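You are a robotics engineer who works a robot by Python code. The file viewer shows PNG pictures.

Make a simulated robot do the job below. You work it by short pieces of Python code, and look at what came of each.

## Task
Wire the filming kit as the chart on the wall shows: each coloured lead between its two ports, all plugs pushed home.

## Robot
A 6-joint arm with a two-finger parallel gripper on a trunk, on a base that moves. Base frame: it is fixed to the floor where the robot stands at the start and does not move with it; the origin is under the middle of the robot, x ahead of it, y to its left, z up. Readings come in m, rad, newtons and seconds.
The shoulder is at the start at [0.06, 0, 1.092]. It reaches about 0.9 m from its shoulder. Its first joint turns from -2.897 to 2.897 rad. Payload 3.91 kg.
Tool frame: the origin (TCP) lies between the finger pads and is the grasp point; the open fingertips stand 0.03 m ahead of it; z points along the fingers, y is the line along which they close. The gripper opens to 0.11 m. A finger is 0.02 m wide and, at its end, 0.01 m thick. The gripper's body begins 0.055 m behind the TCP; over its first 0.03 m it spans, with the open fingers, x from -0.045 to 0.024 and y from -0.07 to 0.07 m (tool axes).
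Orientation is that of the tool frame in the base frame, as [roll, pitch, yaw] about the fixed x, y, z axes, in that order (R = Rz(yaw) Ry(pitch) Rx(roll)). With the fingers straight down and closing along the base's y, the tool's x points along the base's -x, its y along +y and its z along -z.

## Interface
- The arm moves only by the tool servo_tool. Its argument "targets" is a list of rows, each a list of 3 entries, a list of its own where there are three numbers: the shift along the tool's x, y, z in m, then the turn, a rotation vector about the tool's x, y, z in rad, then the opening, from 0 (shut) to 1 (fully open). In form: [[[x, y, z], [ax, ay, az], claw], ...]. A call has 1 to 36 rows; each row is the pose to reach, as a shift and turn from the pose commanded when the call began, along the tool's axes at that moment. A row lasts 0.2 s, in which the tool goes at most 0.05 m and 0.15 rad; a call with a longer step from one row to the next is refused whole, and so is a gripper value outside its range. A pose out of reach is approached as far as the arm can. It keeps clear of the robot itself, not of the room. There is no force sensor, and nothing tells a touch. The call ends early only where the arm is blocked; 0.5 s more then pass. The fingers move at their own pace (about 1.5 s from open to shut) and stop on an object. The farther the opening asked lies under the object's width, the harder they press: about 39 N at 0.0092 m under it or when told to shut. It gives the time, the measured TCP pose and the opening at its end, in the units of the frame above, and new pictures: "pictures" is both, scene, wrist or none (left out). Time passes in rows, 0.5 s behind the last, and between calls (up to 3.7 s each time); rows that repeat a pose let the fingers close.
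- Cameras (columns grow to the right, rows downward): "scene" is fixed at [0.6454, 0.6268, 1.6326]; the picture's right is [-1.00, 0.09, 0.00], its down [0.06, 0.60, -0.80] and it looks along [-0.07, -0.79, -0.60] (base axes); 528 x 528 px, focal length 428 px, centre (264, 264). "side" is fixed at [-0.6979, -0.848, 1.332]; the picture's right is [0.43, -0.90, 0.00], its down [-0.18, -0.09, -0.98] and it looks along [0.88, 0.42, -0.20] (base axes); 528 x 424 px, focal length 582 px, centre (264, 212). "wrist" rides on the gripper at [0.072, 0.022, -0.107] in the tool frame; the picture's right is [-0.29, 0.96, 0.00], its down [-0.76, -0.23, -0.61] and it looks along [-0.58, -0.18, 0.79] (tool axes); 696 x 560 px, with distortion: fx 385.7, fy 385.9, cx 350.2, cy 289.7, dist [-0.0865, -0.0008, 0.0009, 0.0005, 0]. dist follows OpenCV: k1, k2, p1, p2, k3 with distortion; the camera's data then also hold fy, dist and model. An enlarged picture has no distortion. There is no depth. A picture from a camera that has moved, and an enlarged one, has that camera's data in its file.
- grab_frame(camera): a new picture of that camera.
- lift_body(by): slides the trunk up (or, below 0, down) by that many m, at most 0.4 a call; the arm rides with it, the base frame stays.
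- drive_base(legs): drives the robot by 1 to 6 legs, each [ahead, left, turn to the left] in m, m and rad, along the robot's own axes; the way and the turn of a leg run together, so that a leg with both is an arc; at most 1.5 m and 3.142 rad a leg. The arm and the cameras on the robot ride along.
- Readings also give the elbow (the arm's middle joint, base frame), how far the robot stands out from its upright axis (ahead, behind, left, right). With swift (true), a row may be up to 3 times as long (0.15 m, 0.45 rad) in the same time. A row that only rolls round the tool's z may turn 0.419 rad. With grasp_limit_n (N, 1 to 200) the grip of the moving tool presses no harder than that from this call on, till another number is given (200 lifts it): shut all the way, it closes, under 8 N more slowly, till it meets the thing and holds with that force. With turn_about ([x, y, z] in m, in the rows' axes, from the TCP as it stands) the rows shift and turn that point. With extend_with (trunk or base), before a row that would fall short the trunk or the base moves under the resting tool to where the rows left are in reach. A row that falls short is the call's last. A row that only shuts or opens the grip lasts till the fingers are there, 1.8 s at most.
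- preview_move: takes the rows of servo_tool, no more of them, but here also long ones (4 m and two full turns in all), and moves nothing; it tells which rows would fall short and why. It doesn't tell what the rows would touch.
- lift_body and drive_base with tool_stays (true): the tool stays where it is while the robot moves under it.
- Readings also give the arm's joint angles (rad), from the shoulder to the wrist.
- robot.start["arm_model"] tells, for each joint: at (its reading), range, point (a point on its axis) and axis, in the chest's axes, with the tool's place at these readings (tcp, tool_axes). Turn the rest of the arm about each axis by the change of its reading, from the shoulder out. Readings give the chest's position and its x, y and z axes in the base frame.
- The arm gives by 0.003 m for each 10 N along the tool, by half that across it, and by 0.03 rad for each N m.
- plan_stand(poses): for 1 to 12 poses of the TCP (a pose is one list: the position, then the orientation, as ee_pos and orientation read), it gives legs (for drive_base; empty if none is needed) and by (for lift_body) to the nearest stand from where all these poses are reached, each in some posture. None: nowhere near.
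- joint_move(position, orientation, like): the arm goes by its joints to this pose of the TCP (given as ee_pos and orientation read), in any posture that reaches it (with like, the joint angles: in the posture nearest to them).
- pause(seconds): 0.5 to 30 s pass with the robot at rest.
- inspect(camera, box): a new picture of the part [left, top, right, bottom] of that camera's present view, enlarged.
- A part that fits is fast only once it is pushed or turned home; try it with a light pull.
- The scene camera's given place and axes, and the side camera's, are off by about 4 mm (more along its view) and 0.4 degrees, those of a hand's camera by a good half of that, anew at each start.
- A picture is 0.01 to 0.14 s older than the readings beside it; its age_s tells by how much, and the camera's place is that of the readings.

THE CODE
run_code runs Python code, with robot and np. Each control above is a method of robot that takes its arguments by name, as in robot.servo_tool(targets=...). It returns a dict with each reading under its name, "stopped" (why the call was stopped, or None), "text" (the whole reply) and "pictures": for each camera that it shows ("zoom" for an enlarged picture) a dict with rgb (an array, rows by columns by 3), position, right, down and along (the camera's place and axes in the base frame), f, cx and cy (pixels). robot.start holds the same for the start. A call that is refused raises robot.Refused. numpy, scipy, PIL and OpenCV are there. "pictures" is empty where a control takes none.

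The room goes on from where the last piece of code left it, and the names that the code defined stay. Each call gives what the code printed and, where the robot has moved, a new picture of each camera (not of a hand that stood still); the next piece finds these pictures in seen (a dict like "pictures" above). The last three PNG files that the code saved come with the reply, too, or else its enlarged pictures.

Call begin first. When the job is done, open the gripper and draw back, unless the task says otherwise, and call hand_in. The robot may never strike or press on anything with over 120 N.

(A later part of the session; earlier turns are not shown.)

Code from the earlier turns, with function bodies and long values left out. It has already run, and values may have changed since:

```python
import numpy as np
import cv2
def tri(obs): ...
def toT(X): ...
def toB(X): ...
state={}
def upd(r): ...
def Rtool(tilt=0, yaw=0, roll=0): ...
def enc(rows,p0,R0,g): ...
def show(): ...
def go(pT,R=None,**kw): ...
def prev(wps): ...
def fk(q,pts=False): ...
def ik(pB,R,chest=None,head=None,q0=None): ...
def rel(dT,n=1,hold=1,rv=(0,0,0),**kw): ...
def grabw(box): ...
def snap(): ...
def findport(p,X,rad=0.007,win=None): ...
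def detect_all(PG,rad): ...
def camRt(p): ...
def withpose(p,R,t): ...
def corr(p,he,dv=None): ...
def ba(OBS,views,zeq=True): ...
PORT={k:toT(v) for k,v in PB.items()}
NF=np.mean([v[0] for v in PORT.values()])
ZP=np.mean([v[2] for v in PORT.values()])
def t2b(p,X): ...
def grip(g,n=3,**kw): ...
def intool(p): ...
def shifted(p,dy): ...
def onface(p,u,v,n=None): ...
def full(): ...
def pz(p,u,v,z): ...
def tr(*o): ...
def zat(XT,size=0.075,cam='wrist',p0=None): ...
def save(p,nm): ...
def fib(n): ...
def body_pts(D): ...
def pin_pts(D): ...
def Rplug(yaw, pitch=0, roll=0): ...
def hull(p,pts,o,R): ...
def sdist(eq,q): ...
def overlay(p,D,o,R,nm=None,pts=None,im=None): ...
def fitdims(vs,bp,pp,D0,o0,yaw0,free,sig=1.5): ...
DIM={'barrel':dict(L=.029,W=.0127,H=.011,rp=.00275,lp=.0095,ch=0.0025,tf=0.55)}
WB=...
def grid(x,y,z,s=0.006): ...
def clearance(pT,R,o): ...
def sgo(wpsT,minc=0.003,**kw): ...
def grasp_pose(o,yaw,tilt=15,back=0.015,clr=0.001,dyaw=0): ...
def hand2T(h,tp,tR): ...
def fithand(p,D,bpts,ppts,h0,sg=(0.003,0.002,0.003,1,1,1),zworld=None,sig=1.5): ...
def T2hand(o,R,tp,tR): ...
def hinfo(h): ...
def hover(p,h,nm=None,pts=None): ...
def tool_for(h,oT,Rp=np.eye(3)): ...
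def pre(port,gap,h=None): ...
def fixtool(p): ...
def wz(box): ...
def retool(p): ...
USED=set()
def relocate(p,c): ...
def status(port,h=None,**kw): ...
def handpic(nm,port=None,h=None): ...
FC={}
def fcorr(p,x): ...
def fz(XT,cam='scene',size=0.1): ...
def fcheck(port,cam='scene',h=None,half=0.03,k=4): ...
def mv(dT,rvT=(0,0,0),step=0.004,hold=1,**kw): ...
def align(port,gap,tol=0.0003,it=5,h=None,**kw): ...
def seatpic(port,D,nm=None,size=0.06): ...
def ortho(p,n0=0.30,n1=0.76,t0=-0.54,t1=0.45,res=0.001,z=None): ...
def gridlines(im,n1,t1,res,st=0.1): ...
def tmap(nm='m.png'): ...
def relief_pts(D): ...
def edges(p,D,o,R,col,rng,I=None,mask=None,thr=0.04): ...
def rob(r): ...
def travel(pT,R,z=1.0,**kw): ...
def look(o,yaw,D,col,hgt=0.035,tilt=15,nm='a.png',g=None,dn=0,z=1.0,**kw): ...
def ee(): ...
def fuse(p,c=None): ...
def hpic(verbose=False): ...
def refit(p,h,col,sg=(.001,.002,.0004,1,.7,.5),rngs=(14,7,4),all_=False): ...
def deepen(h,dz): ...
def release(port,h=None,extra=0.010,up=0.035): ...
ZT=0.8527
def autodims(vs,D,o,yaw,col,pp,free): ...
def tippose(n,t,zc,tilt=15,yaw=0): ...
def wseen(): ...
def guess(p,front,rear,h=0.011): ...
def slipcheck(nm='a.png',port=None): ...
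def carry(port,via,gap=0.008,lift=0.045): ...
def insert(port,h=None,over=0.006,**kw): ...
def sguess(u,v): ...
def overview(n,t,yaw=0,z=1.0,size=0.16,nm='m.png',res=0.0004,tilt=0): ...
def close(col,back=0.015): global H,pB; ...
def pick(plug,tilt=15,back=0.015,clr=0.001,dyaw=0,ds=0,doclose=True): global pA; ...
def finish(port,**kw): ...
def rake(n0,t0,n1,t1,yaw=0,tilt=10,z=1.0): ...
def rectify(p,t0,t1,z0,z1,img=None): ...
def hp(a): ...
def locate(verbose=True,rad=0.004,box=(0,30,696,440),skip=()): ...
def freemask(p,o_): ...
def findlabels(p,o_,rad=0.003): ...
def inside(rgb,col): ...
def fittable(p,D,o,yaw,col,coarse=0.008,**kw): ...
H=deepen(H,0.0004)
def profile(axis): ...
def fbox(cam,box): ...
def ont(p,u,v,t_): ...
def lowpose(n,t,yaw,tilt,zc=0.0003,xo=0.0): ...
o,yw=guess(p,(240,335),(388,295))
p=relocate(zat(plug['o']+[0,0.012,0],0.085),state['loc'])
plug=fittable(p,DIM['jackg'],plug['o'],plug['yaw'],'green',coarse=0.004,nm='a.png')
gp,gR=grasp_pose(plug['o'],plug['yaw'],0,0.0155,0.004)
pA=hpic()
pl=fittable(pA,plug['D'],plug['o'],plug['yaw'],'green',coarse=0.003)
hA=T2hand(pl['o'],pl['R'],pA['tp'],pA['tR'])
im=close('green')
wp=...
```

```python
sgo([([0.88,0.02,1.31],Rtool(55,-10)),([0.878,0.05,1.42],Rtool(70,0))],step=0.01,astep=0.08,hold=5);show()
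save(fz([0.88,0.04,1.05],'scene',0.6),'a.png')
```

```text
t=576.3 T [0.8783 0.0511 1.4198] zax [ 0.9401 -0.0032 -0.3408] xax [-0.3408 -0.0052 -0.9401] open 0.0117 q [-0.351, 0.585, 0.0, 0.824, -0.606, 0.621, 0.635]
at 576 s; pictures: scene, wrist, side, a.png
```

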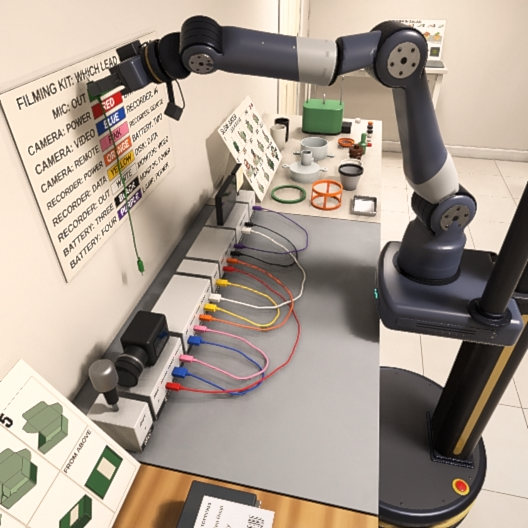

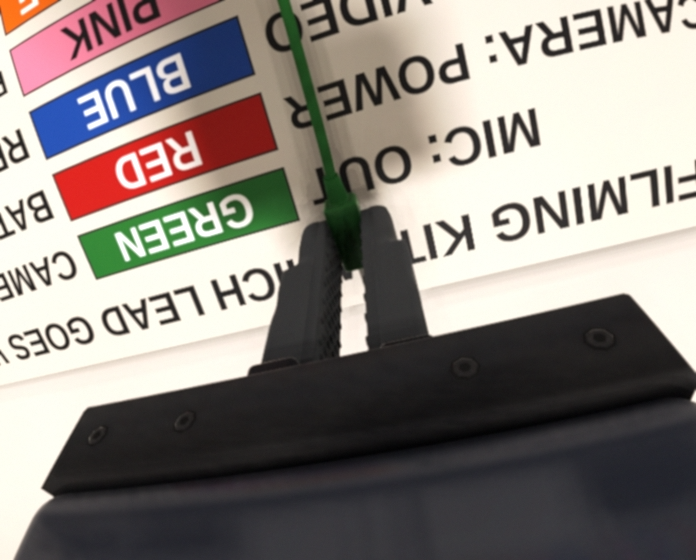

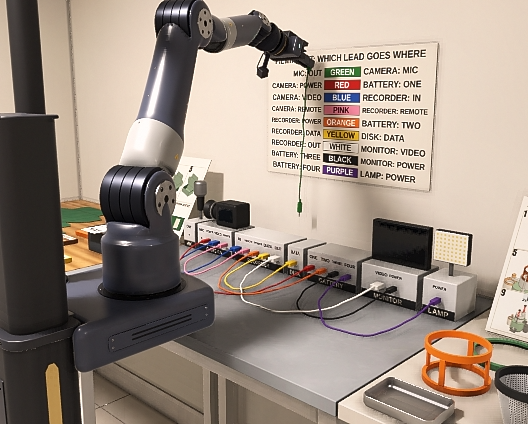

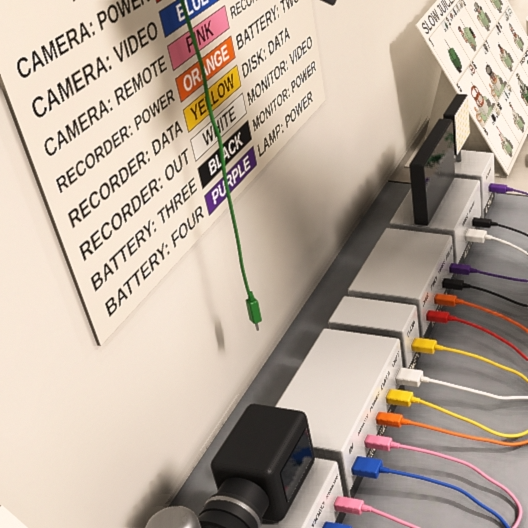

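```python
sgo([([0.66,0.03,1.43],Rtool(45,0))],step=0.012,astep=0.08,hold=3)
r=upd(robot.drive_base(legs=[[-0.09,0,0],[0,0.19,0]]));print(toT(r['chest position']),r['robot x, y, heading'])
r=upd(robot.lift_body(by=-0.054));print(toT(r['chest position']));show()
lay=[([0.44,0.04,1.35],Rtool(40,70)),([0.42,0.0,1.30],Rtool(45,90)),([0.42,0.10,1.19],Rtool(40,90)),([0.42,0.22,1.06],Rtool(28,90)),([0.42,0.32,0.95],Rtool(10,90)),([0.42,0.355,0.89],Rtool(0,90))]
for p_,R_ in lay: print(ik(toB(p_),R_))
```

```text
[0.0521 0.0562 1.1465] [0.0667, 0.0379, -0.31]
[0.0523 0.0561 1.092 ]
t=588.7 T [0.565  0.2136 1.3777] zax [ 0.7061  0.0022 -0.7081] xax [-0.7081 -0.0058 -0.7061] open 0.0117 q [-0.457, 0.122, 0.0, 1.162, -0.353, 1.152, 0.485]
(array([ 0.4718,  0.0327,  0.    ,  1.3001,  0.722 ,  1.8256, -1.5023]), np.float64(1.6667530890691332e-10))
(array([ 0.5889,  0.1645,  0.    ,  1.3526,  0.7131,  2.0071, -1.9674]), np.float64(0.001429514996755825))
(array([ 0.2897,  0.0851,  0.    ,  1.7297,  0.6667,  1.5592, -1.9418]), np.float64(1.1775759626690271e-08))
(array([-0.2059,  0.2259,  0.    ,  1.9368,  0.5969,  0.9575, -1.7027]), np.float64(5.872750171625403e-15))
(array([-0.6293,  0.5685,  0.    ,  1.806 ,  0.2265,  0.674 , -1.1045]), np.float64(2.01027985559887e-15))
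(array([-0.7623,  0.7803,  0.    ,  1.6618,  0.0006,  0.6983, -0.8013]), np.float64(1.847346877694542e-10))
at 589 s; pictures: scene, wrist, side
```

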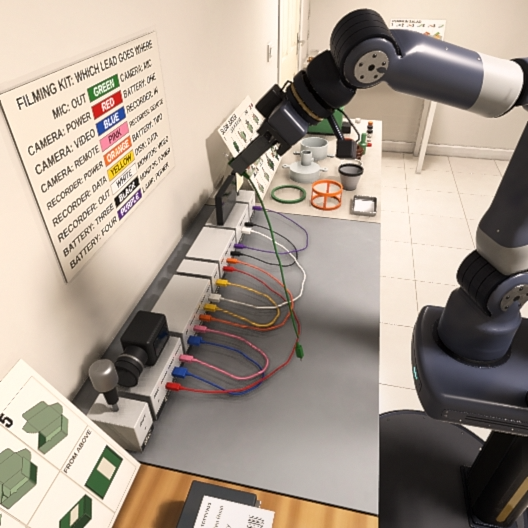

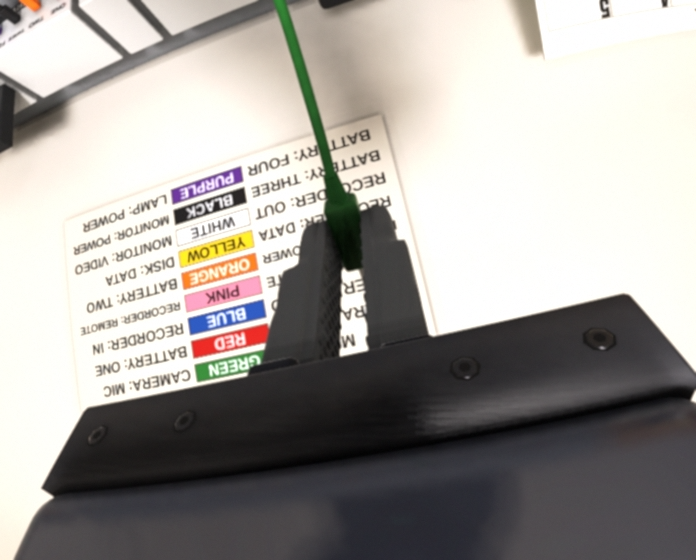

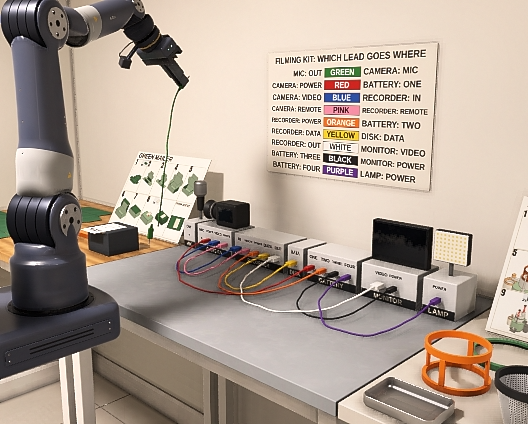

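```python
lay=[([0.46,0.08,1.37],Rtool(35,55)),([0.425,0.03,1.33],Rtool(30,85)),([0.42,0.03,1.28],Rtool(30,90)),([0.42,0.11,1.19],Rtool(35,90)),([0.42,0.22,1.07],Rtool(28,90)),([0.42,0.32,0.95],Rtool(12,90)),([0.42,0.35,0.905],Rtool(2,90))]
print([ (ik(toB(p_),R_)[0][5].round(2),round(ik(toB(p_),R_)[1],4)) for p_,R_ in lay])
sgo(lay[:2],step=0.015,astep=0.08,hold=8)
sgo(lay[2:],step=0.012,astep=0.08,hold=2);show()
h=slipcheck()
```

```text
[(np.float64(1.65), np.float64(0.0)), (np.float64(1.93), np.float64(0.0)), (np.float64(1.85), np.float64(0.0)), (np.float64(1.52), np.float64(0.0)), (np.float64(0.99), np.float64(0.0)), (np.float64(0.65), np.float64(0.0)), (np.float64(0.69), np.float64(0.0))]
t=609.1 T [0.4192 0.3485 0.9034] zax [ 0.0034  0.035  -0.9994] xax [ 0.0066 -0.9994 -0.035 ] open 0.0117 q [-0.737, 0.735, 0.0, 1.696, 0.037, 0.684, -0.86]
slip (a,s,u mm; roll,pitch,yaw deg) [-0.2  -0.31 -0.19] [ 0.06  0.96 -0.01] 14
at 609 s; pictures: scene, wrist, side, a.png
```

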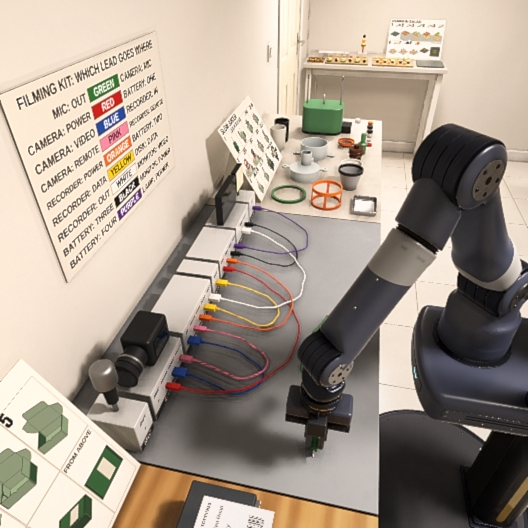

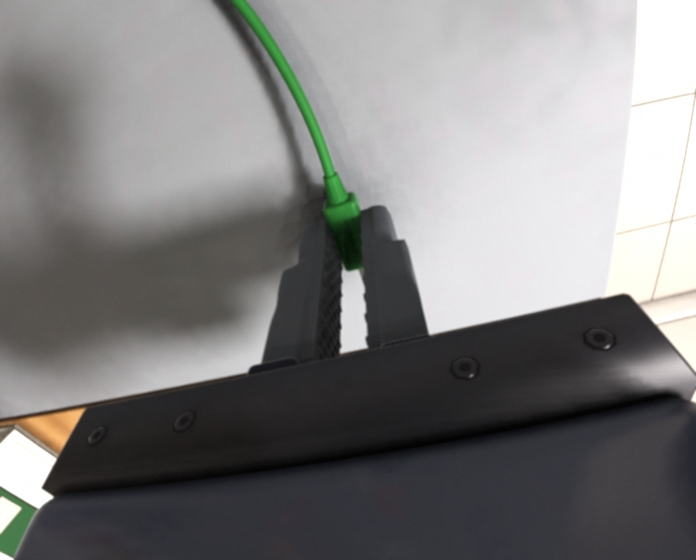

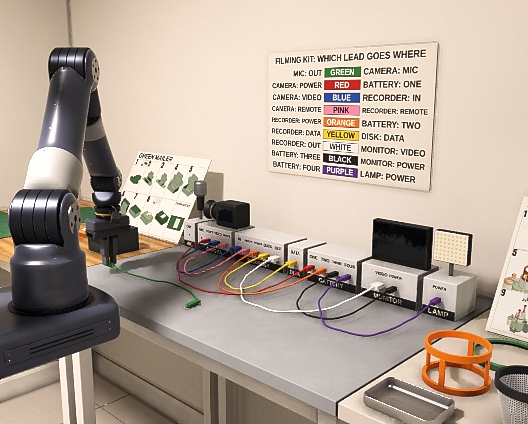

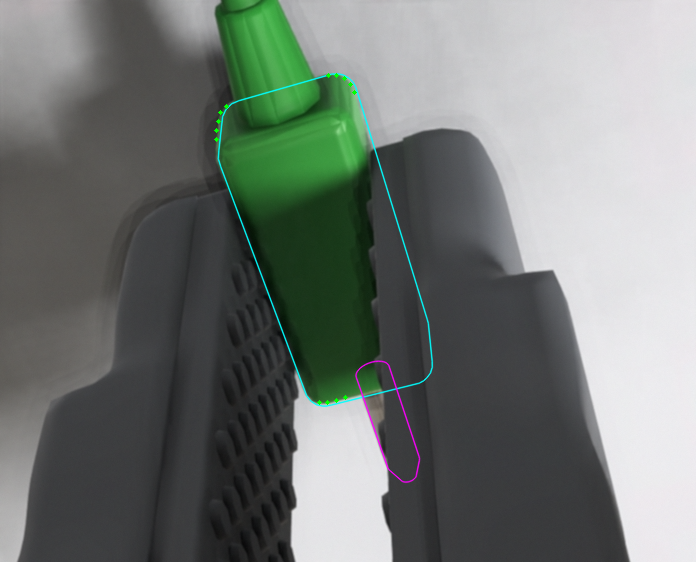

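```python
pT,R=tool_for(H,[0.42,0.366,ZT+0.0058],Rplug(92));locate(False)
sgo([(pT,R)],step=0.006,hold=2)
grip(0.03/0.11,3);mv([0,0,0.035],step=0.012)
plug=look([0.42,0.366],92,DIM['jackg'],'green',z=0.92,nm='a.png',g=0.03/0.11,coarse=0.01)
pf=fittable(state['pic'],DIM['jackg'],plug['o'],plug['yaw'],'green',coarse=0,free=True)
```

```text
green o [0.4196 0.3668 0.8582] yaw 96.9  n 66 med res 1.08 mean -0.98
green o [0.4196 0.3685 0.8561] yaw 97.7 pitch 0.1 roll -1.4 n 65 med res 0.31 mean -0.06
at 614 s; pictures: scene, wrist, side, a.png
```

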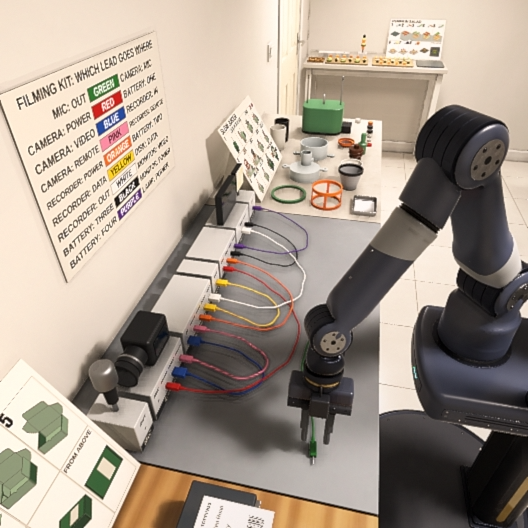

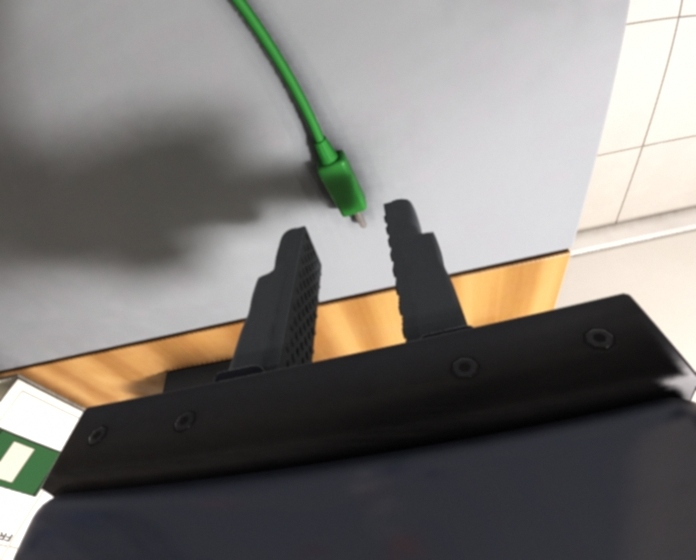

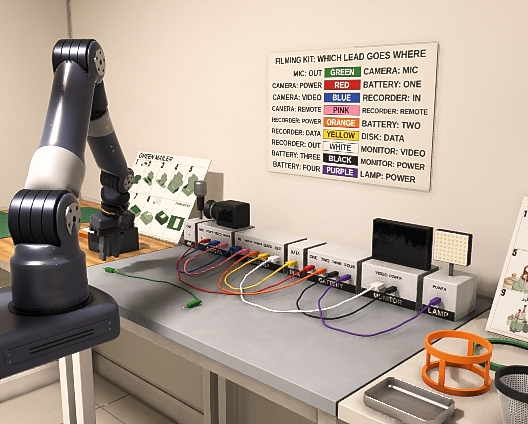

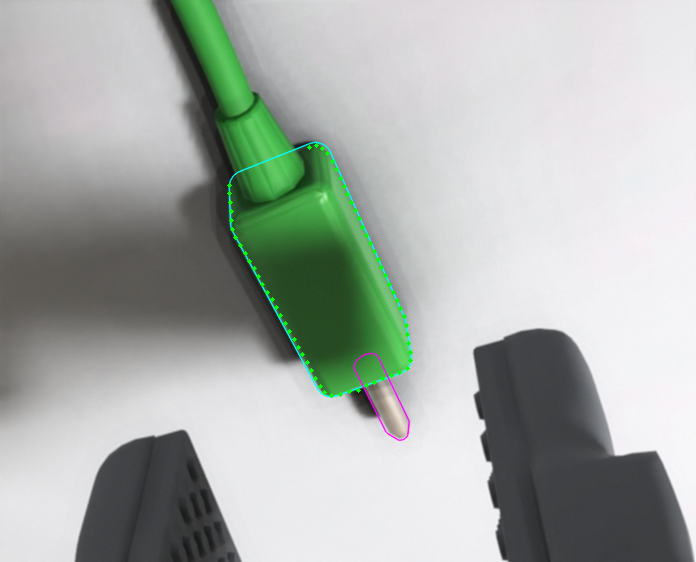

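```python
Sc=fcorr(seen['scene'],FC['scene']);Sd=fcorr(seen['side'],FC['side'])
X,e=tri([(Sc,21,360),(Sd,211,159)]);print('board top',toT(X),e,'foot',pz(Sc,140,465,ZT))
WB['signL']=([.732,.438,.8],[1,.9,.90]);WB['signL2']=([.755,.438,.9],[1,.9,.96]);WB['signL3']=([.785,.438,.96],[1,.9,1.15])
pick(plug,back=0.016)
h=carry('mic_out',[([0.50,0.37,0.95],60),([0.59,0.39,0.95],20),([0.65,0.397,0.945],0)],lift=0.05)
```

```text
board top [0.881  0.4512 1.119 ] [0.0016, 0.0016] foot [0.7343 0.4481 0.8527]
green o [0.4196 0.3673 0.8582] yaw 97.1  n 81 med res 0.73 mean -0.60
tool-gp [ 0.89    0.1407 -1.0447]
hand o [-16.7558   0.735   30.4266] tilt 14.99 yaw -0.14 roll -0.02
opening 0.0118
hand o [-17.0663   0.1143  30.8203] tilt 15.13 yaw -0.14 roll -0.06
marks ['cam_mic', 'cam_pow_l', 'cam_vid_l', 'n1'] res 1.6 dv [-0.9273  0.3995  0.3317]
tip-port (n,t,z) mm [-9.49  1.12  1.26] yaw -0.03 pitch 0.44 roll 0.08 open 0.0118
slip (a,s,u mm; roll,pitch,yaw deg) [-0.33 -0.03 -0.08] [ 0.07  1.13 -0.04] 13
at 623 s; pictures: scene, wrist, side, b.png, a.png
```

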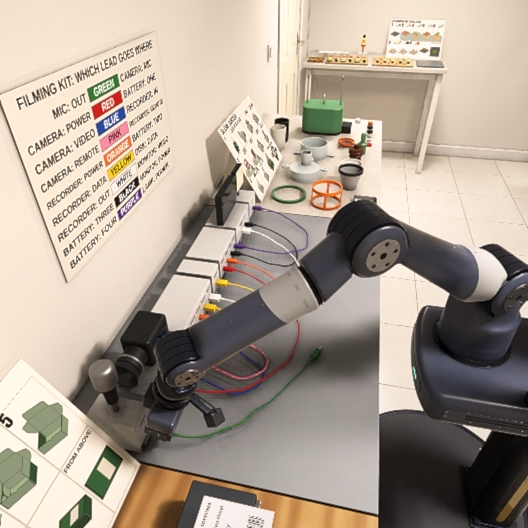

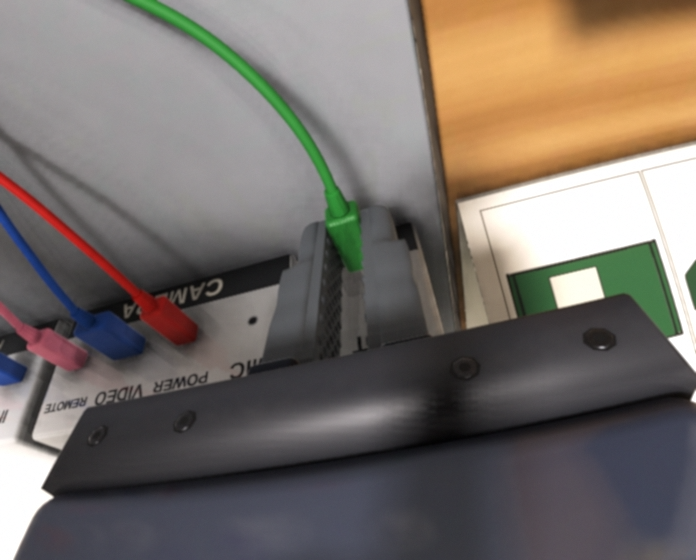

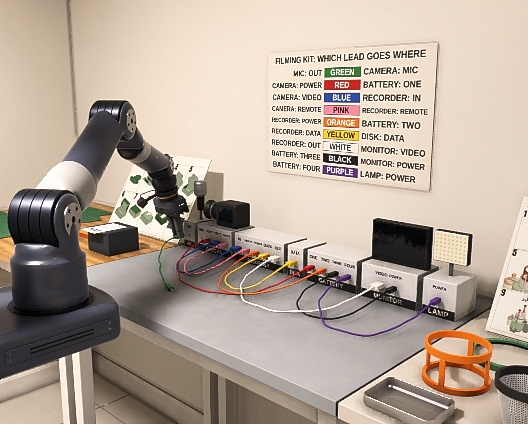

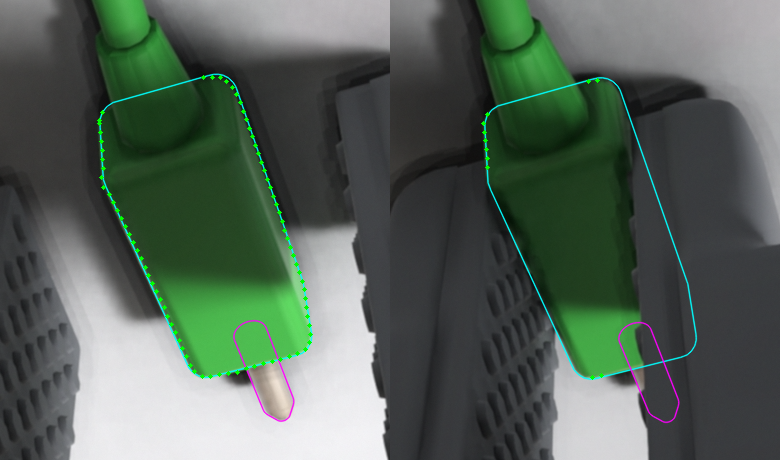

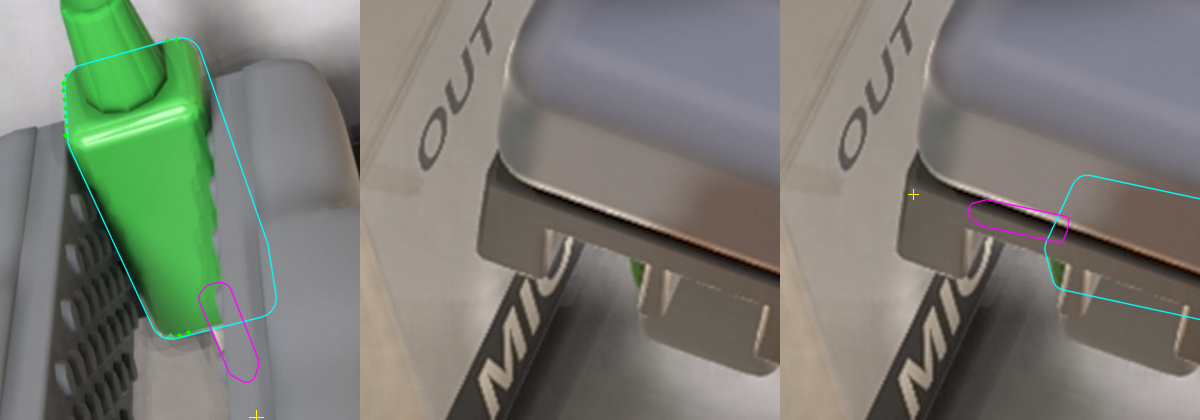

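```python
H=deepen(H,0.0002)
ok=finish('mic_out',over=0.0075)
if ok:
    sgo([([0.66,0.38,1.0],Rtool(15))])
    c=sguess(316,354);print(c);overview(c[0],c[1],-90,z=0.98);show()
```

```text
marks ['cam_mic', 'cam_pow_l', 'cam_vid_l', 'n1'] res 1.6 dv [-0.9376  0.4083  0.3368]
tip-port (n,t,z) mm [-9.28  1.13  1.06] yaw -0.03 pitch 0.44 roll 0.08 open 0.0118
tip-port (n,t,z) mm [-2.32 -0.63  1.3 ] yaw -0.01 pitch 0.41 roll 0.21 open 0.0118
tip-port (n,t,z) mm [-3.27  0.36 -0.3 ] yaw 0.01 pitch 0.25 roll 0.12 open 0.0118
tip-port (n,t,z) mm [-1.39  0.55 -0.48] yaw -0.08 pitch 0.45 roll 0.09 open 0.0118
tip-port (n,t,z) mm [-0.18  0.12  0.54] yaw 0.05 pitch 0.37 roll 0.21 open 0.0118
tip-port (n,t,z) mm [ 2.38 -0.41 -0.28] yaw -0.06 pitch 0.35 roll 0.15 open 0.0118
tip-port (n,t,z) mm [ 3.93 -0.01  0.41] yaw 0.06 pitch 0.22 roll 0.16 open 0.0118
tip-port (n,t,z) mm [7.2  0.18 0.62] yaw -0.04 pitch 0.35 roll 0.16 open 0.0118
tip-port (n,t,z) mm [8.79 0.16 0.5 ] yaw 0.05 pitch 0.10 roll 0.05 open 0.0118
tip-port (n,t,z) mm [10.23  0.06  0.49] yaw -0.07 pitch -0.21 roll 0.05 open 0.0118
tip-port (n,t,z) mm [14.38 -0.2  -0.06] yaw 0.09 pitch -0.19 roll 0.05 open 0.0118
tip-port (n,t,z) mm [14.57 -0.1   0.15] yaw -0.10 pitch -0.23 roll -0.00 open 0.0118
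HOME, lag 4.7
slip [-0.29 -0.07 -0.05] [ 0.04  0.7  -0.06]
tip-port (n,t,z) mm [14.36 -0.03  0.27] yaw -0.05 pitch 0.27 roll 0.04 open 0.0118
marks ['cam_mic', 'cam_mic_l', 'cam_pow_l', 'cam_vid_l', 'cam_rem_l'] res 1.1 dv [-1.318   0.0542 -1.3629]
[0.4451 0.1172 0.8607]
t=639.3 T [0.446  0.081  0.9819] zax [-0.0061 -0.     -1.    ] xax [ 0.0022  1.     -0.    ] open 0.0201 q [-0.061, 0.396, 0.0, 1.932, 0.003, 0.819, 1.639]
at 639 s; pictures: scene, wrist, side, a.png, m.png
```

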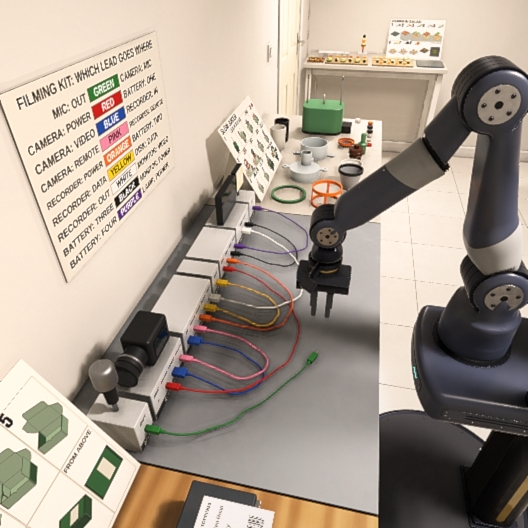

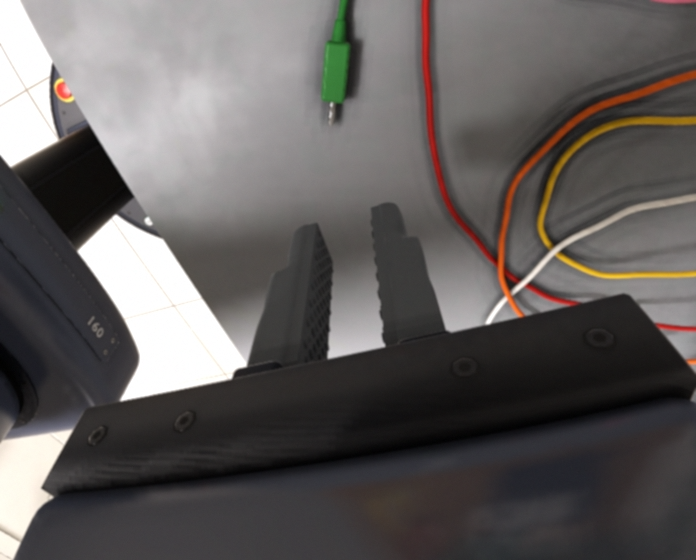

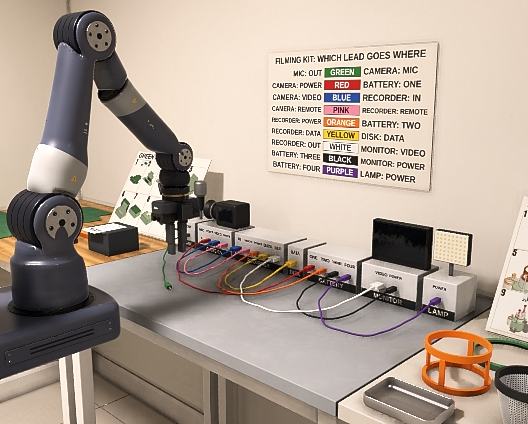

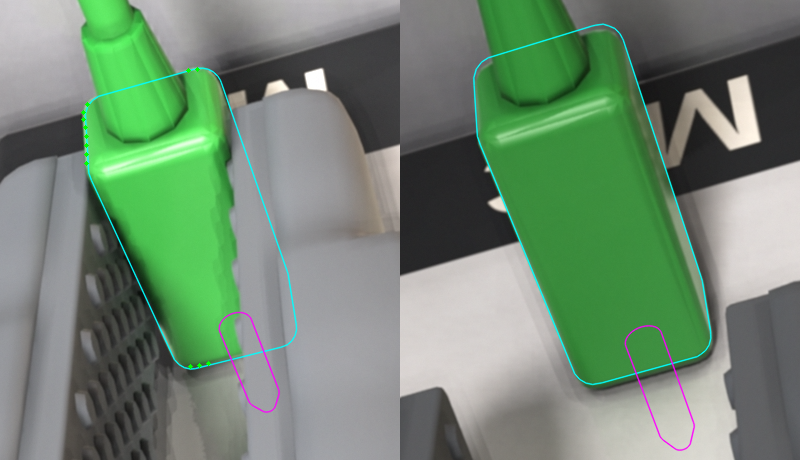

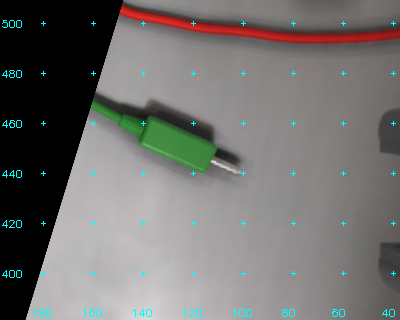

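```python
plug=look([0.4455,0.112],-112,DIM['jackg'],'green',z=0.95,nm='a.png',g=0.03/0.11,coarse=0.006);show()
Ds=dict(DIM['jackg']);Ds.update(W=0.011,H=0.013)
pf=fittable(state['pic'],DIM['jackg'],plug['o'],plug['yaw'],'green',coarse=0,free=True)
ps=fittable(state['pic'],Ds,plug['o'],plug['yaw'],'green',coarse=0)
```

```text
green o [0.4459 0.1143 0.8582] yaw -114.1  n 66 med res 0.66 mean 0.24
t=640.9 T [0.4539 0.1341 0.9179] zax [-0.096  -0.2385 -0.9664] xax [ 0.3638  0.8953 -0.2571] open 0.0299 q [-0.325, 0.653, 0.0, 1.824, -0.262, 0.852, 2.48]
green o [0.4439 0.1118 0.8547] yaw -113.9 pitch 1.8 roll -3.4 n 66 med res 0.30 mean -0.07
green o [0.4471 0.1156 0.8592] yaw -111.8  n 52 med res 1.82 mean 1.64
at 641 s; pictures: scene, wrist, side, a.png
```

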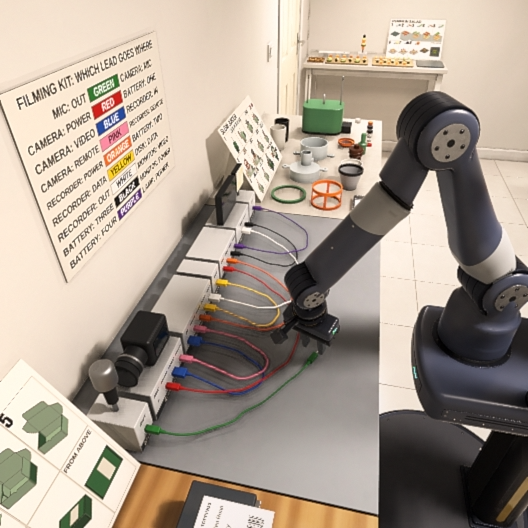

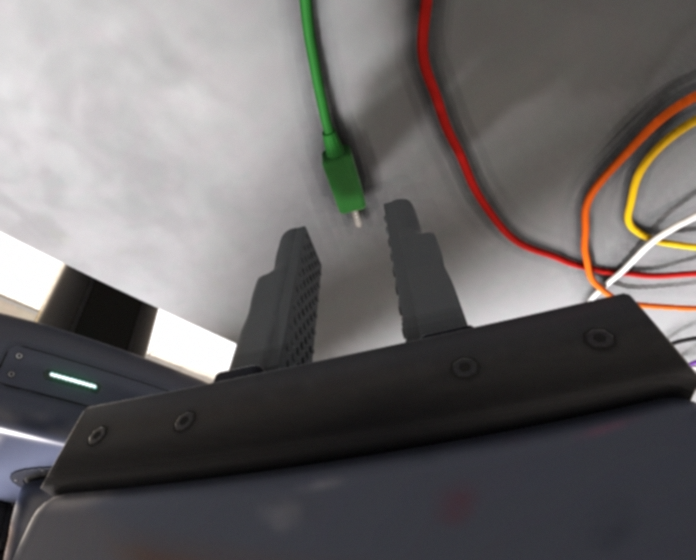

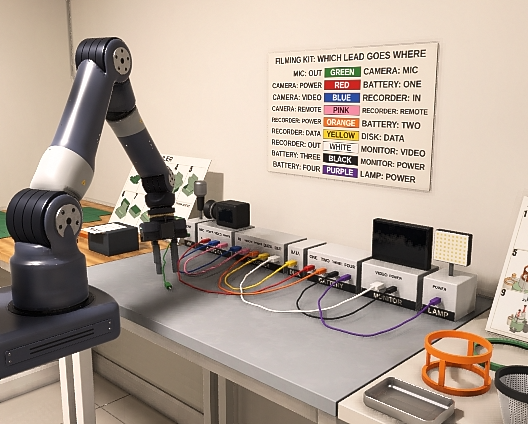

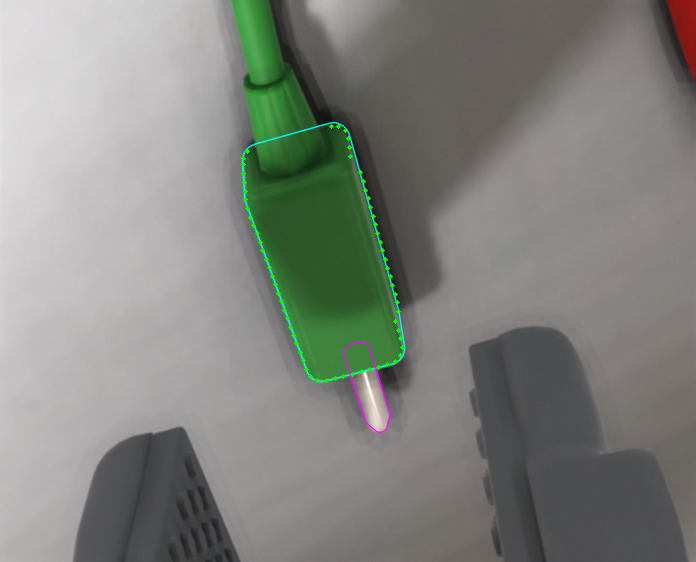

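```python
pick(plug,back=0.016)
h=carry('cam_mic',[([0.50,0.19,0.96],-75),([0.58,0.28,0.965],-25),([0.65,0.335,0.955],0)],lift=0.055)
```

```text
green o [0.4454 0.1138 0.8582] yaw -114.0  n 80 med res 0.27 mean -0.13
tool-gp [0.7995 0.0379 0.201 ]
hand o [-16.8601  -1.1465  31.7438] tilt 14.99 yaw -0.23 roll 0.00
opening 0.0119
hand o [-17.044    0.0406  31.5278] tilt 15.10 yaw -0.08 roll -0.02
marks ['cam_vid_l', 'cam_rem_l'] res 0.2 dv [-0.5744 -1.0949  0.0898]
tip-port (n,t,z) mm [-9.92  0.36  0.  ] yaw -0.02 pitch 0.13 roll 0.08 open 0.0119
slip (a,s,u mm; roll,pitch,yaw deg) [-0.18 -0.02 -0.05] [ 0.05  0.8  -0.11] 13
at 651 s; pictures: scene, wrist, side, b.png, a.png
```

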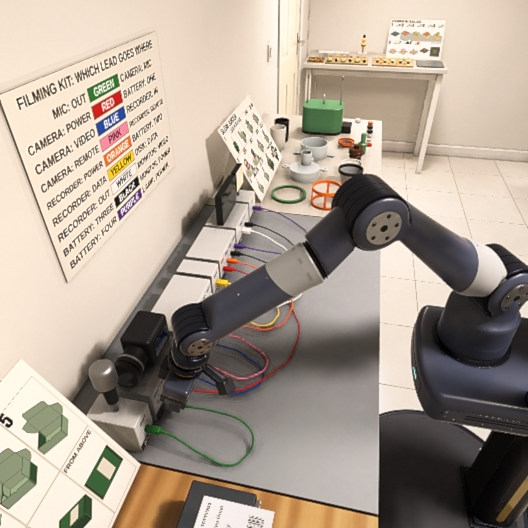

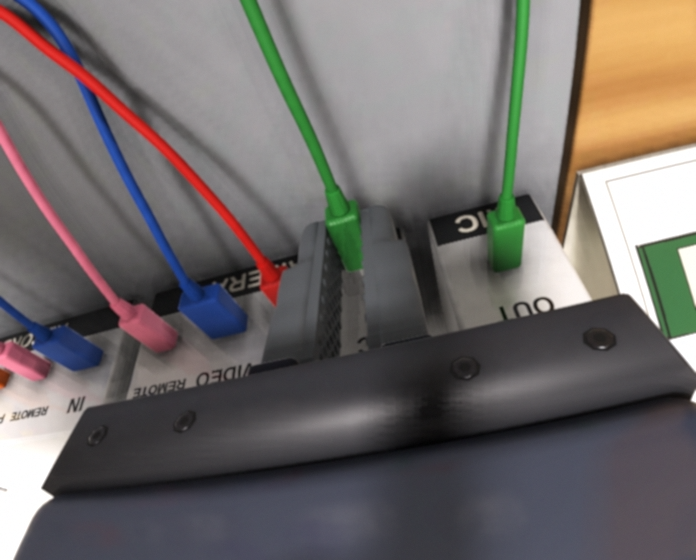

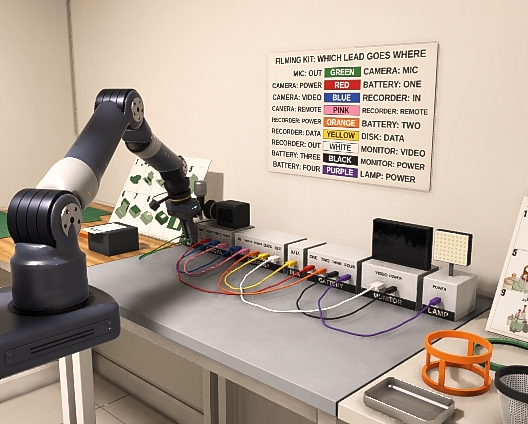

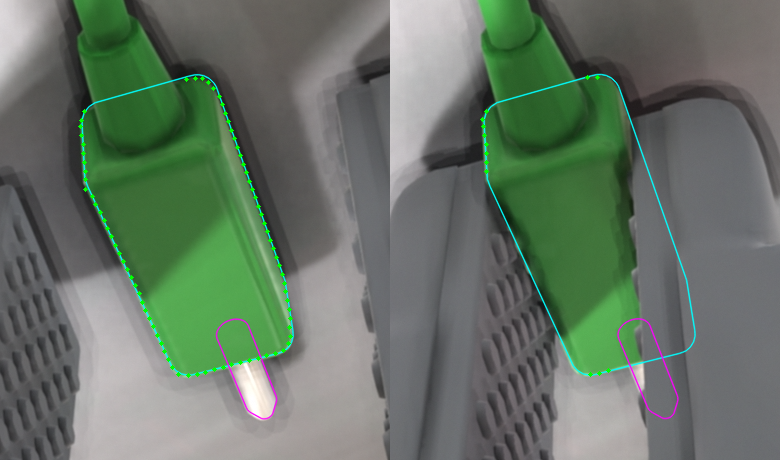

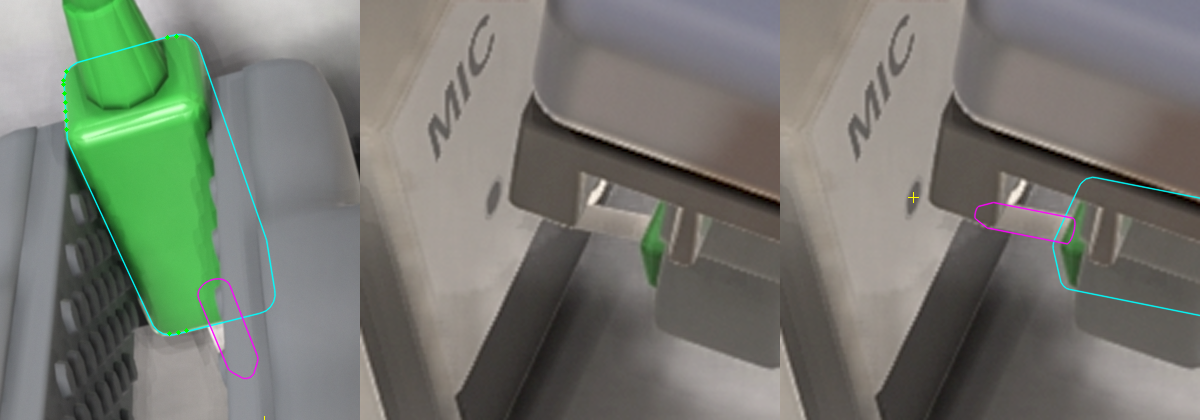

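```python
H=deepen(H,-0.0006)
align('cam_mic',0.004,tol=0.0004,it=3,skip=('cam_mic',));h=slipcheck(port='cam_mic')
```

```text
marks ['cam_vid_l', 'cam_rem_l'] res 0.2 dv [-0.5729 -1.0967  0.089 ]
tip-port (n,t,z) mm [-10.57   0.36   0.6 ] yaw -0.02 pitch 0.13 roll 0.08 open 0.0119
tip-port (n,t,z) mm [-4.04 -0.12  1.24] yaw 0.12 pitch 0.17 roll 0.17 open 0.0119
tip-port (n,t,z) mm [-4.74  0.22 -0.32] yaw -0.01 pitch 0.05 roll 0.09 open 0.0119
slip (a,s,u mm; roll,pitch,yaw deg) [-0.06  0.09 -0.07] [ 0.07  0.94 -0.17] 12
at 652 s; pictures: scene, wrist, side, a.png
```

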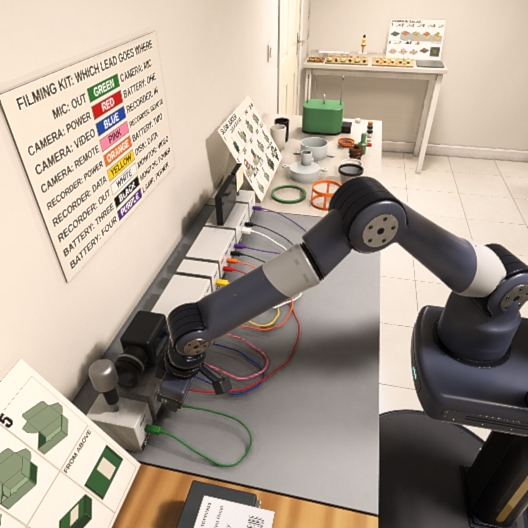

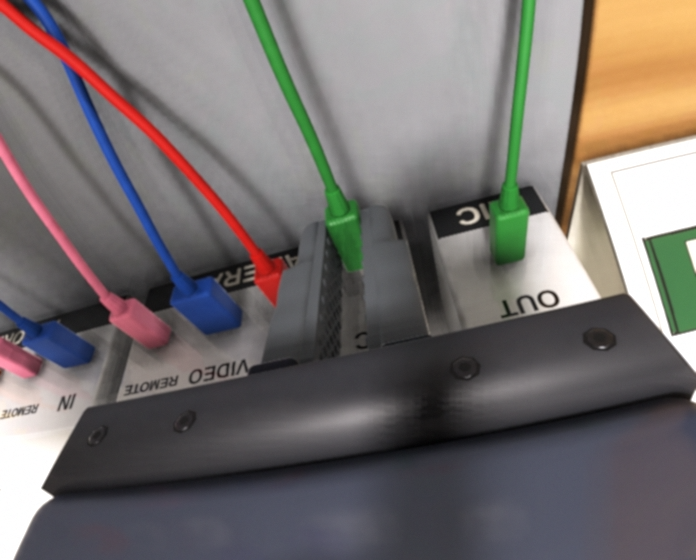

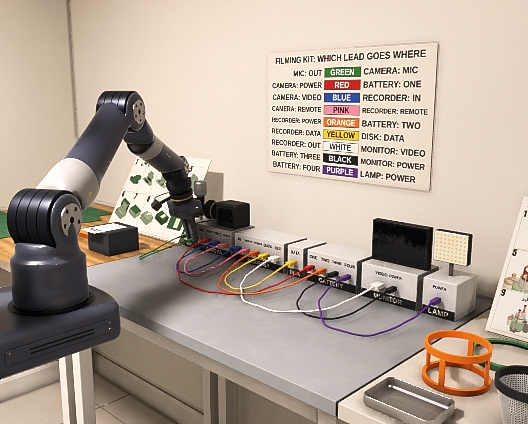

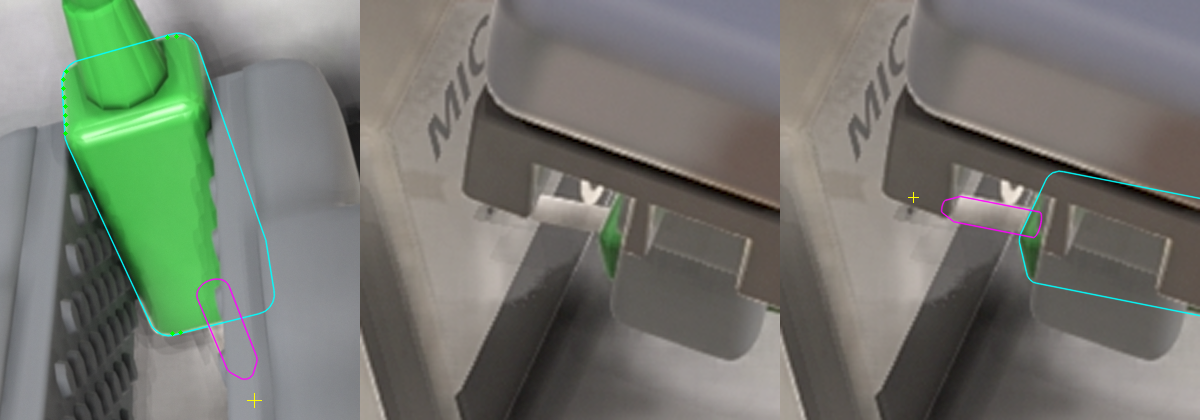

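```python
ok=finish('cam_mic',over=0.0075);print(ok,len(USED))
```

```text
marks ['cam_vid_l', 'cam_rem_l'] res 0.7 dv [-0.3202 -1.1737  0.0478]
tip-port (n,t,z) mm [-4.74  0.22 -0.32] yaw -0.01 pitch 0.05 roll 0.09 open 0.0119
tip-port (n,t,z) mm [-1.98 -0.46  0.42] yaw -0.02 pitch 0.16 roll 0.17 open 0.0119
tip-port (n,t,z) mm [-3.84  0.39 -0.41] yaw 0.07 pitch 0.11 roll 0.11 open 0.0119
tip-port (n,t,z) mm [-2.38 -0.23  0.9 ] yaw -0.01 pitch 0.09 roll 0.19 open 0.0119
marks ['cam_vid_l', 'cam_rem_l'] res 0.2 dv [-0.4496 -0.4258  0.4585]
tip-port (n,t,z) mm [-3.37  0.01 -0.89] yaw 0.12 pitch 0.10 roll 0.08 open 0.0119
tip-port (n,t,z) mm [-1.31 -0.58  0.18] yaw 0.10 pitch 0.13 roll 0.21 open 0.0119
tip-port (n,t,z) mm [ 0.12  0.07 -0.69] yaw 0.06 pitch 0.07 roll 0.06 open 0.0119
tip-port (n,t,z) mm [2.28 0.09 0.3 ] yaw 0.01 pitch 0.09 roll 0.05 open 0.0119
tip-port (n,t,z) mm [4.14 0.03 0.36] yaw 0.34 pitch -0.23 roll 0.02 open 0.0119
tip-port (n,t,z) mm [ 7.35 -0.2   0.04] yaw 0.30 pitch -0.27 roll -0.13 open 0.0119
tip-port (n,t,z) mm [ 8.75 -0.08  0.28] yaw 0.34 pitch -0.47 roll -0.11 open 0.0119
tip-port (n,t,z) mm [10.18 -0.22  0.13] yaw 0.21 pitch -0.80 roll -0.18 open 0.0119
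tip-port (n,t,z) mm [13.86  0.12  0.24] yaw 0.41 pitch -0.65 roll -0.20 open 0.0119
tip-port (n,t,z) mm [14.21 -0.11  0.21] yaw 0.42 pitch -0.80 roll -0.08 open 0.0119
HOME, lag 4.9
slip [-0.03  0.06 -0.04] [ 0.03  0.7  -0.17]
tip-port (n,t,z) mm [14.29 -0.18  0.03] yaw 0.34 pitch -0.45 roll -0.13 open 0.0119
marks ['mic_out_l', 'cam_vid_l', 'cam_rem_l'] res 0.4 dv [-0.5076  0.5566 -0.4   ]
True 18
at 664 s; pictures: scene, wrist, side, a.png
```

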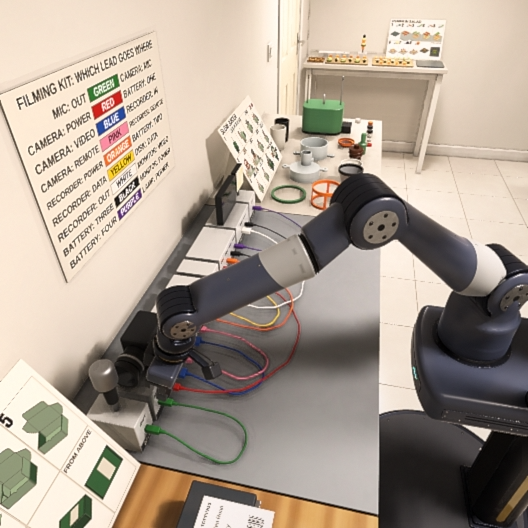

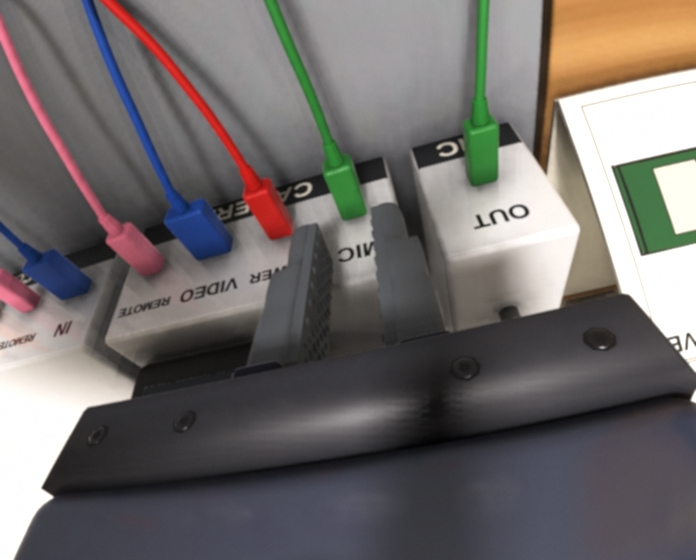

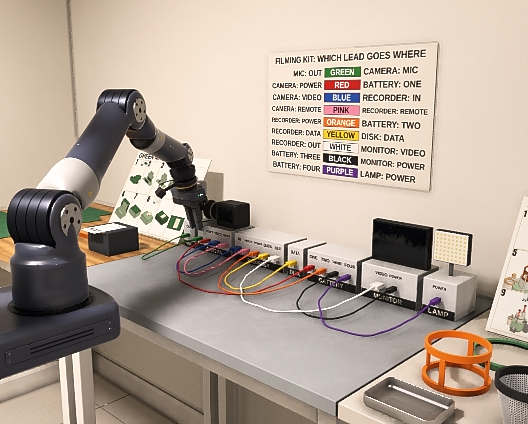

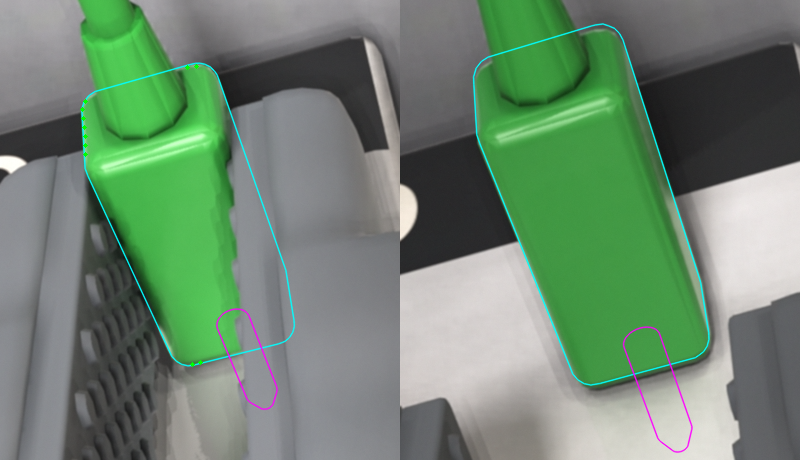

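```python
sgo([([0.66,0.33,1.02],Rtool(15)),([0.66,0.30,1.08],Rtool(0,-60))])
COL=dict(mic_out='green',cam_mic='green',cam_pow='red',cam_vid='blue',cam_rem='pink',rec_in='blue',rec_rem='pink',rec_pow='orange',rec_dat='yellow',rec_out='white',disk='yellow',b1='red',b2='orange',b3='black',b4='purple',mon_vid='white',mon_pow='black',lamp='purple')
tiles={}
def station(ks):
    tc=max(PORT[k][1] for k in ks)+0.045
    sgo([([0.709,tc-0.072,1.06],Rtool(0,-90))],hold=2)
    c=locate(False)
    for k in ks:
        p=relocate(zat(PORT[k]+[-.012,0,0],0.06),c)
        im,_=ortho(p,NF-0.036,NF+0.006,PORT[k][1]-0.016,PORT[k][1]+0.016,0.00016,ZP+0.004);im=np.ascontiguousarray(im[:262,:200]);cv2.putText(im,k,(3,255),0,0.55,(255,255,255),2);cv2.putText(im,k,(3,255),0,0.55,(0,0,0),1);tiles[k]=im
ks=list(PORT)
for grp in (ks[0:3],ks[3:6],ks[6:10]): station(grp)
r=upd(robot.drive_base(legs=[[0.0,-0.13,0]]))
for grp in (ks[10:12],ks[12:15],ks[15:17],ks[17:]): station(grp)
save(np.vstack([np.hstack([tiles[k] for k in ks[i:i+6]]) for i in (0,6,12)]),'a.png')
```

```text
Traceback (most recent call last):
  File "code101", line 15, in <module>
    for grp in (ks[10:12],ks[12:15],ks[15:17],ks[17:]): station(grp)
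                                                        ~~~~~~~^^^^^
  File "code101", line 7, in station
    sgo([([0.709,tc-0.072,1.06],Rtool(0,-90))],hold=2)
    ~~~^^^^^^^^^^^^^^^^^^^^^^^^^^^^^^^^^^^^^^^^^^^^^^^
  File "code21", line 26, in sgo
    if c[0]<(minc if c[2]!='table' else -0.0015): raise RuntimeError(('too near',c,toT(p)))
                                                  ^^^^^^^^^^^^^^^^^^^^^^^^^^^^^^^^^^^^^^^^^
RuntimeError: ('too near', (-0.0025, 'housing', 'signR'), array([ 0.709 , -0.4875,  1.06  ]))
at 677 s; pictures: scene, wrist, side, 1247_zoom.png, 1248_zoom.png, 1249_zoom.png
```

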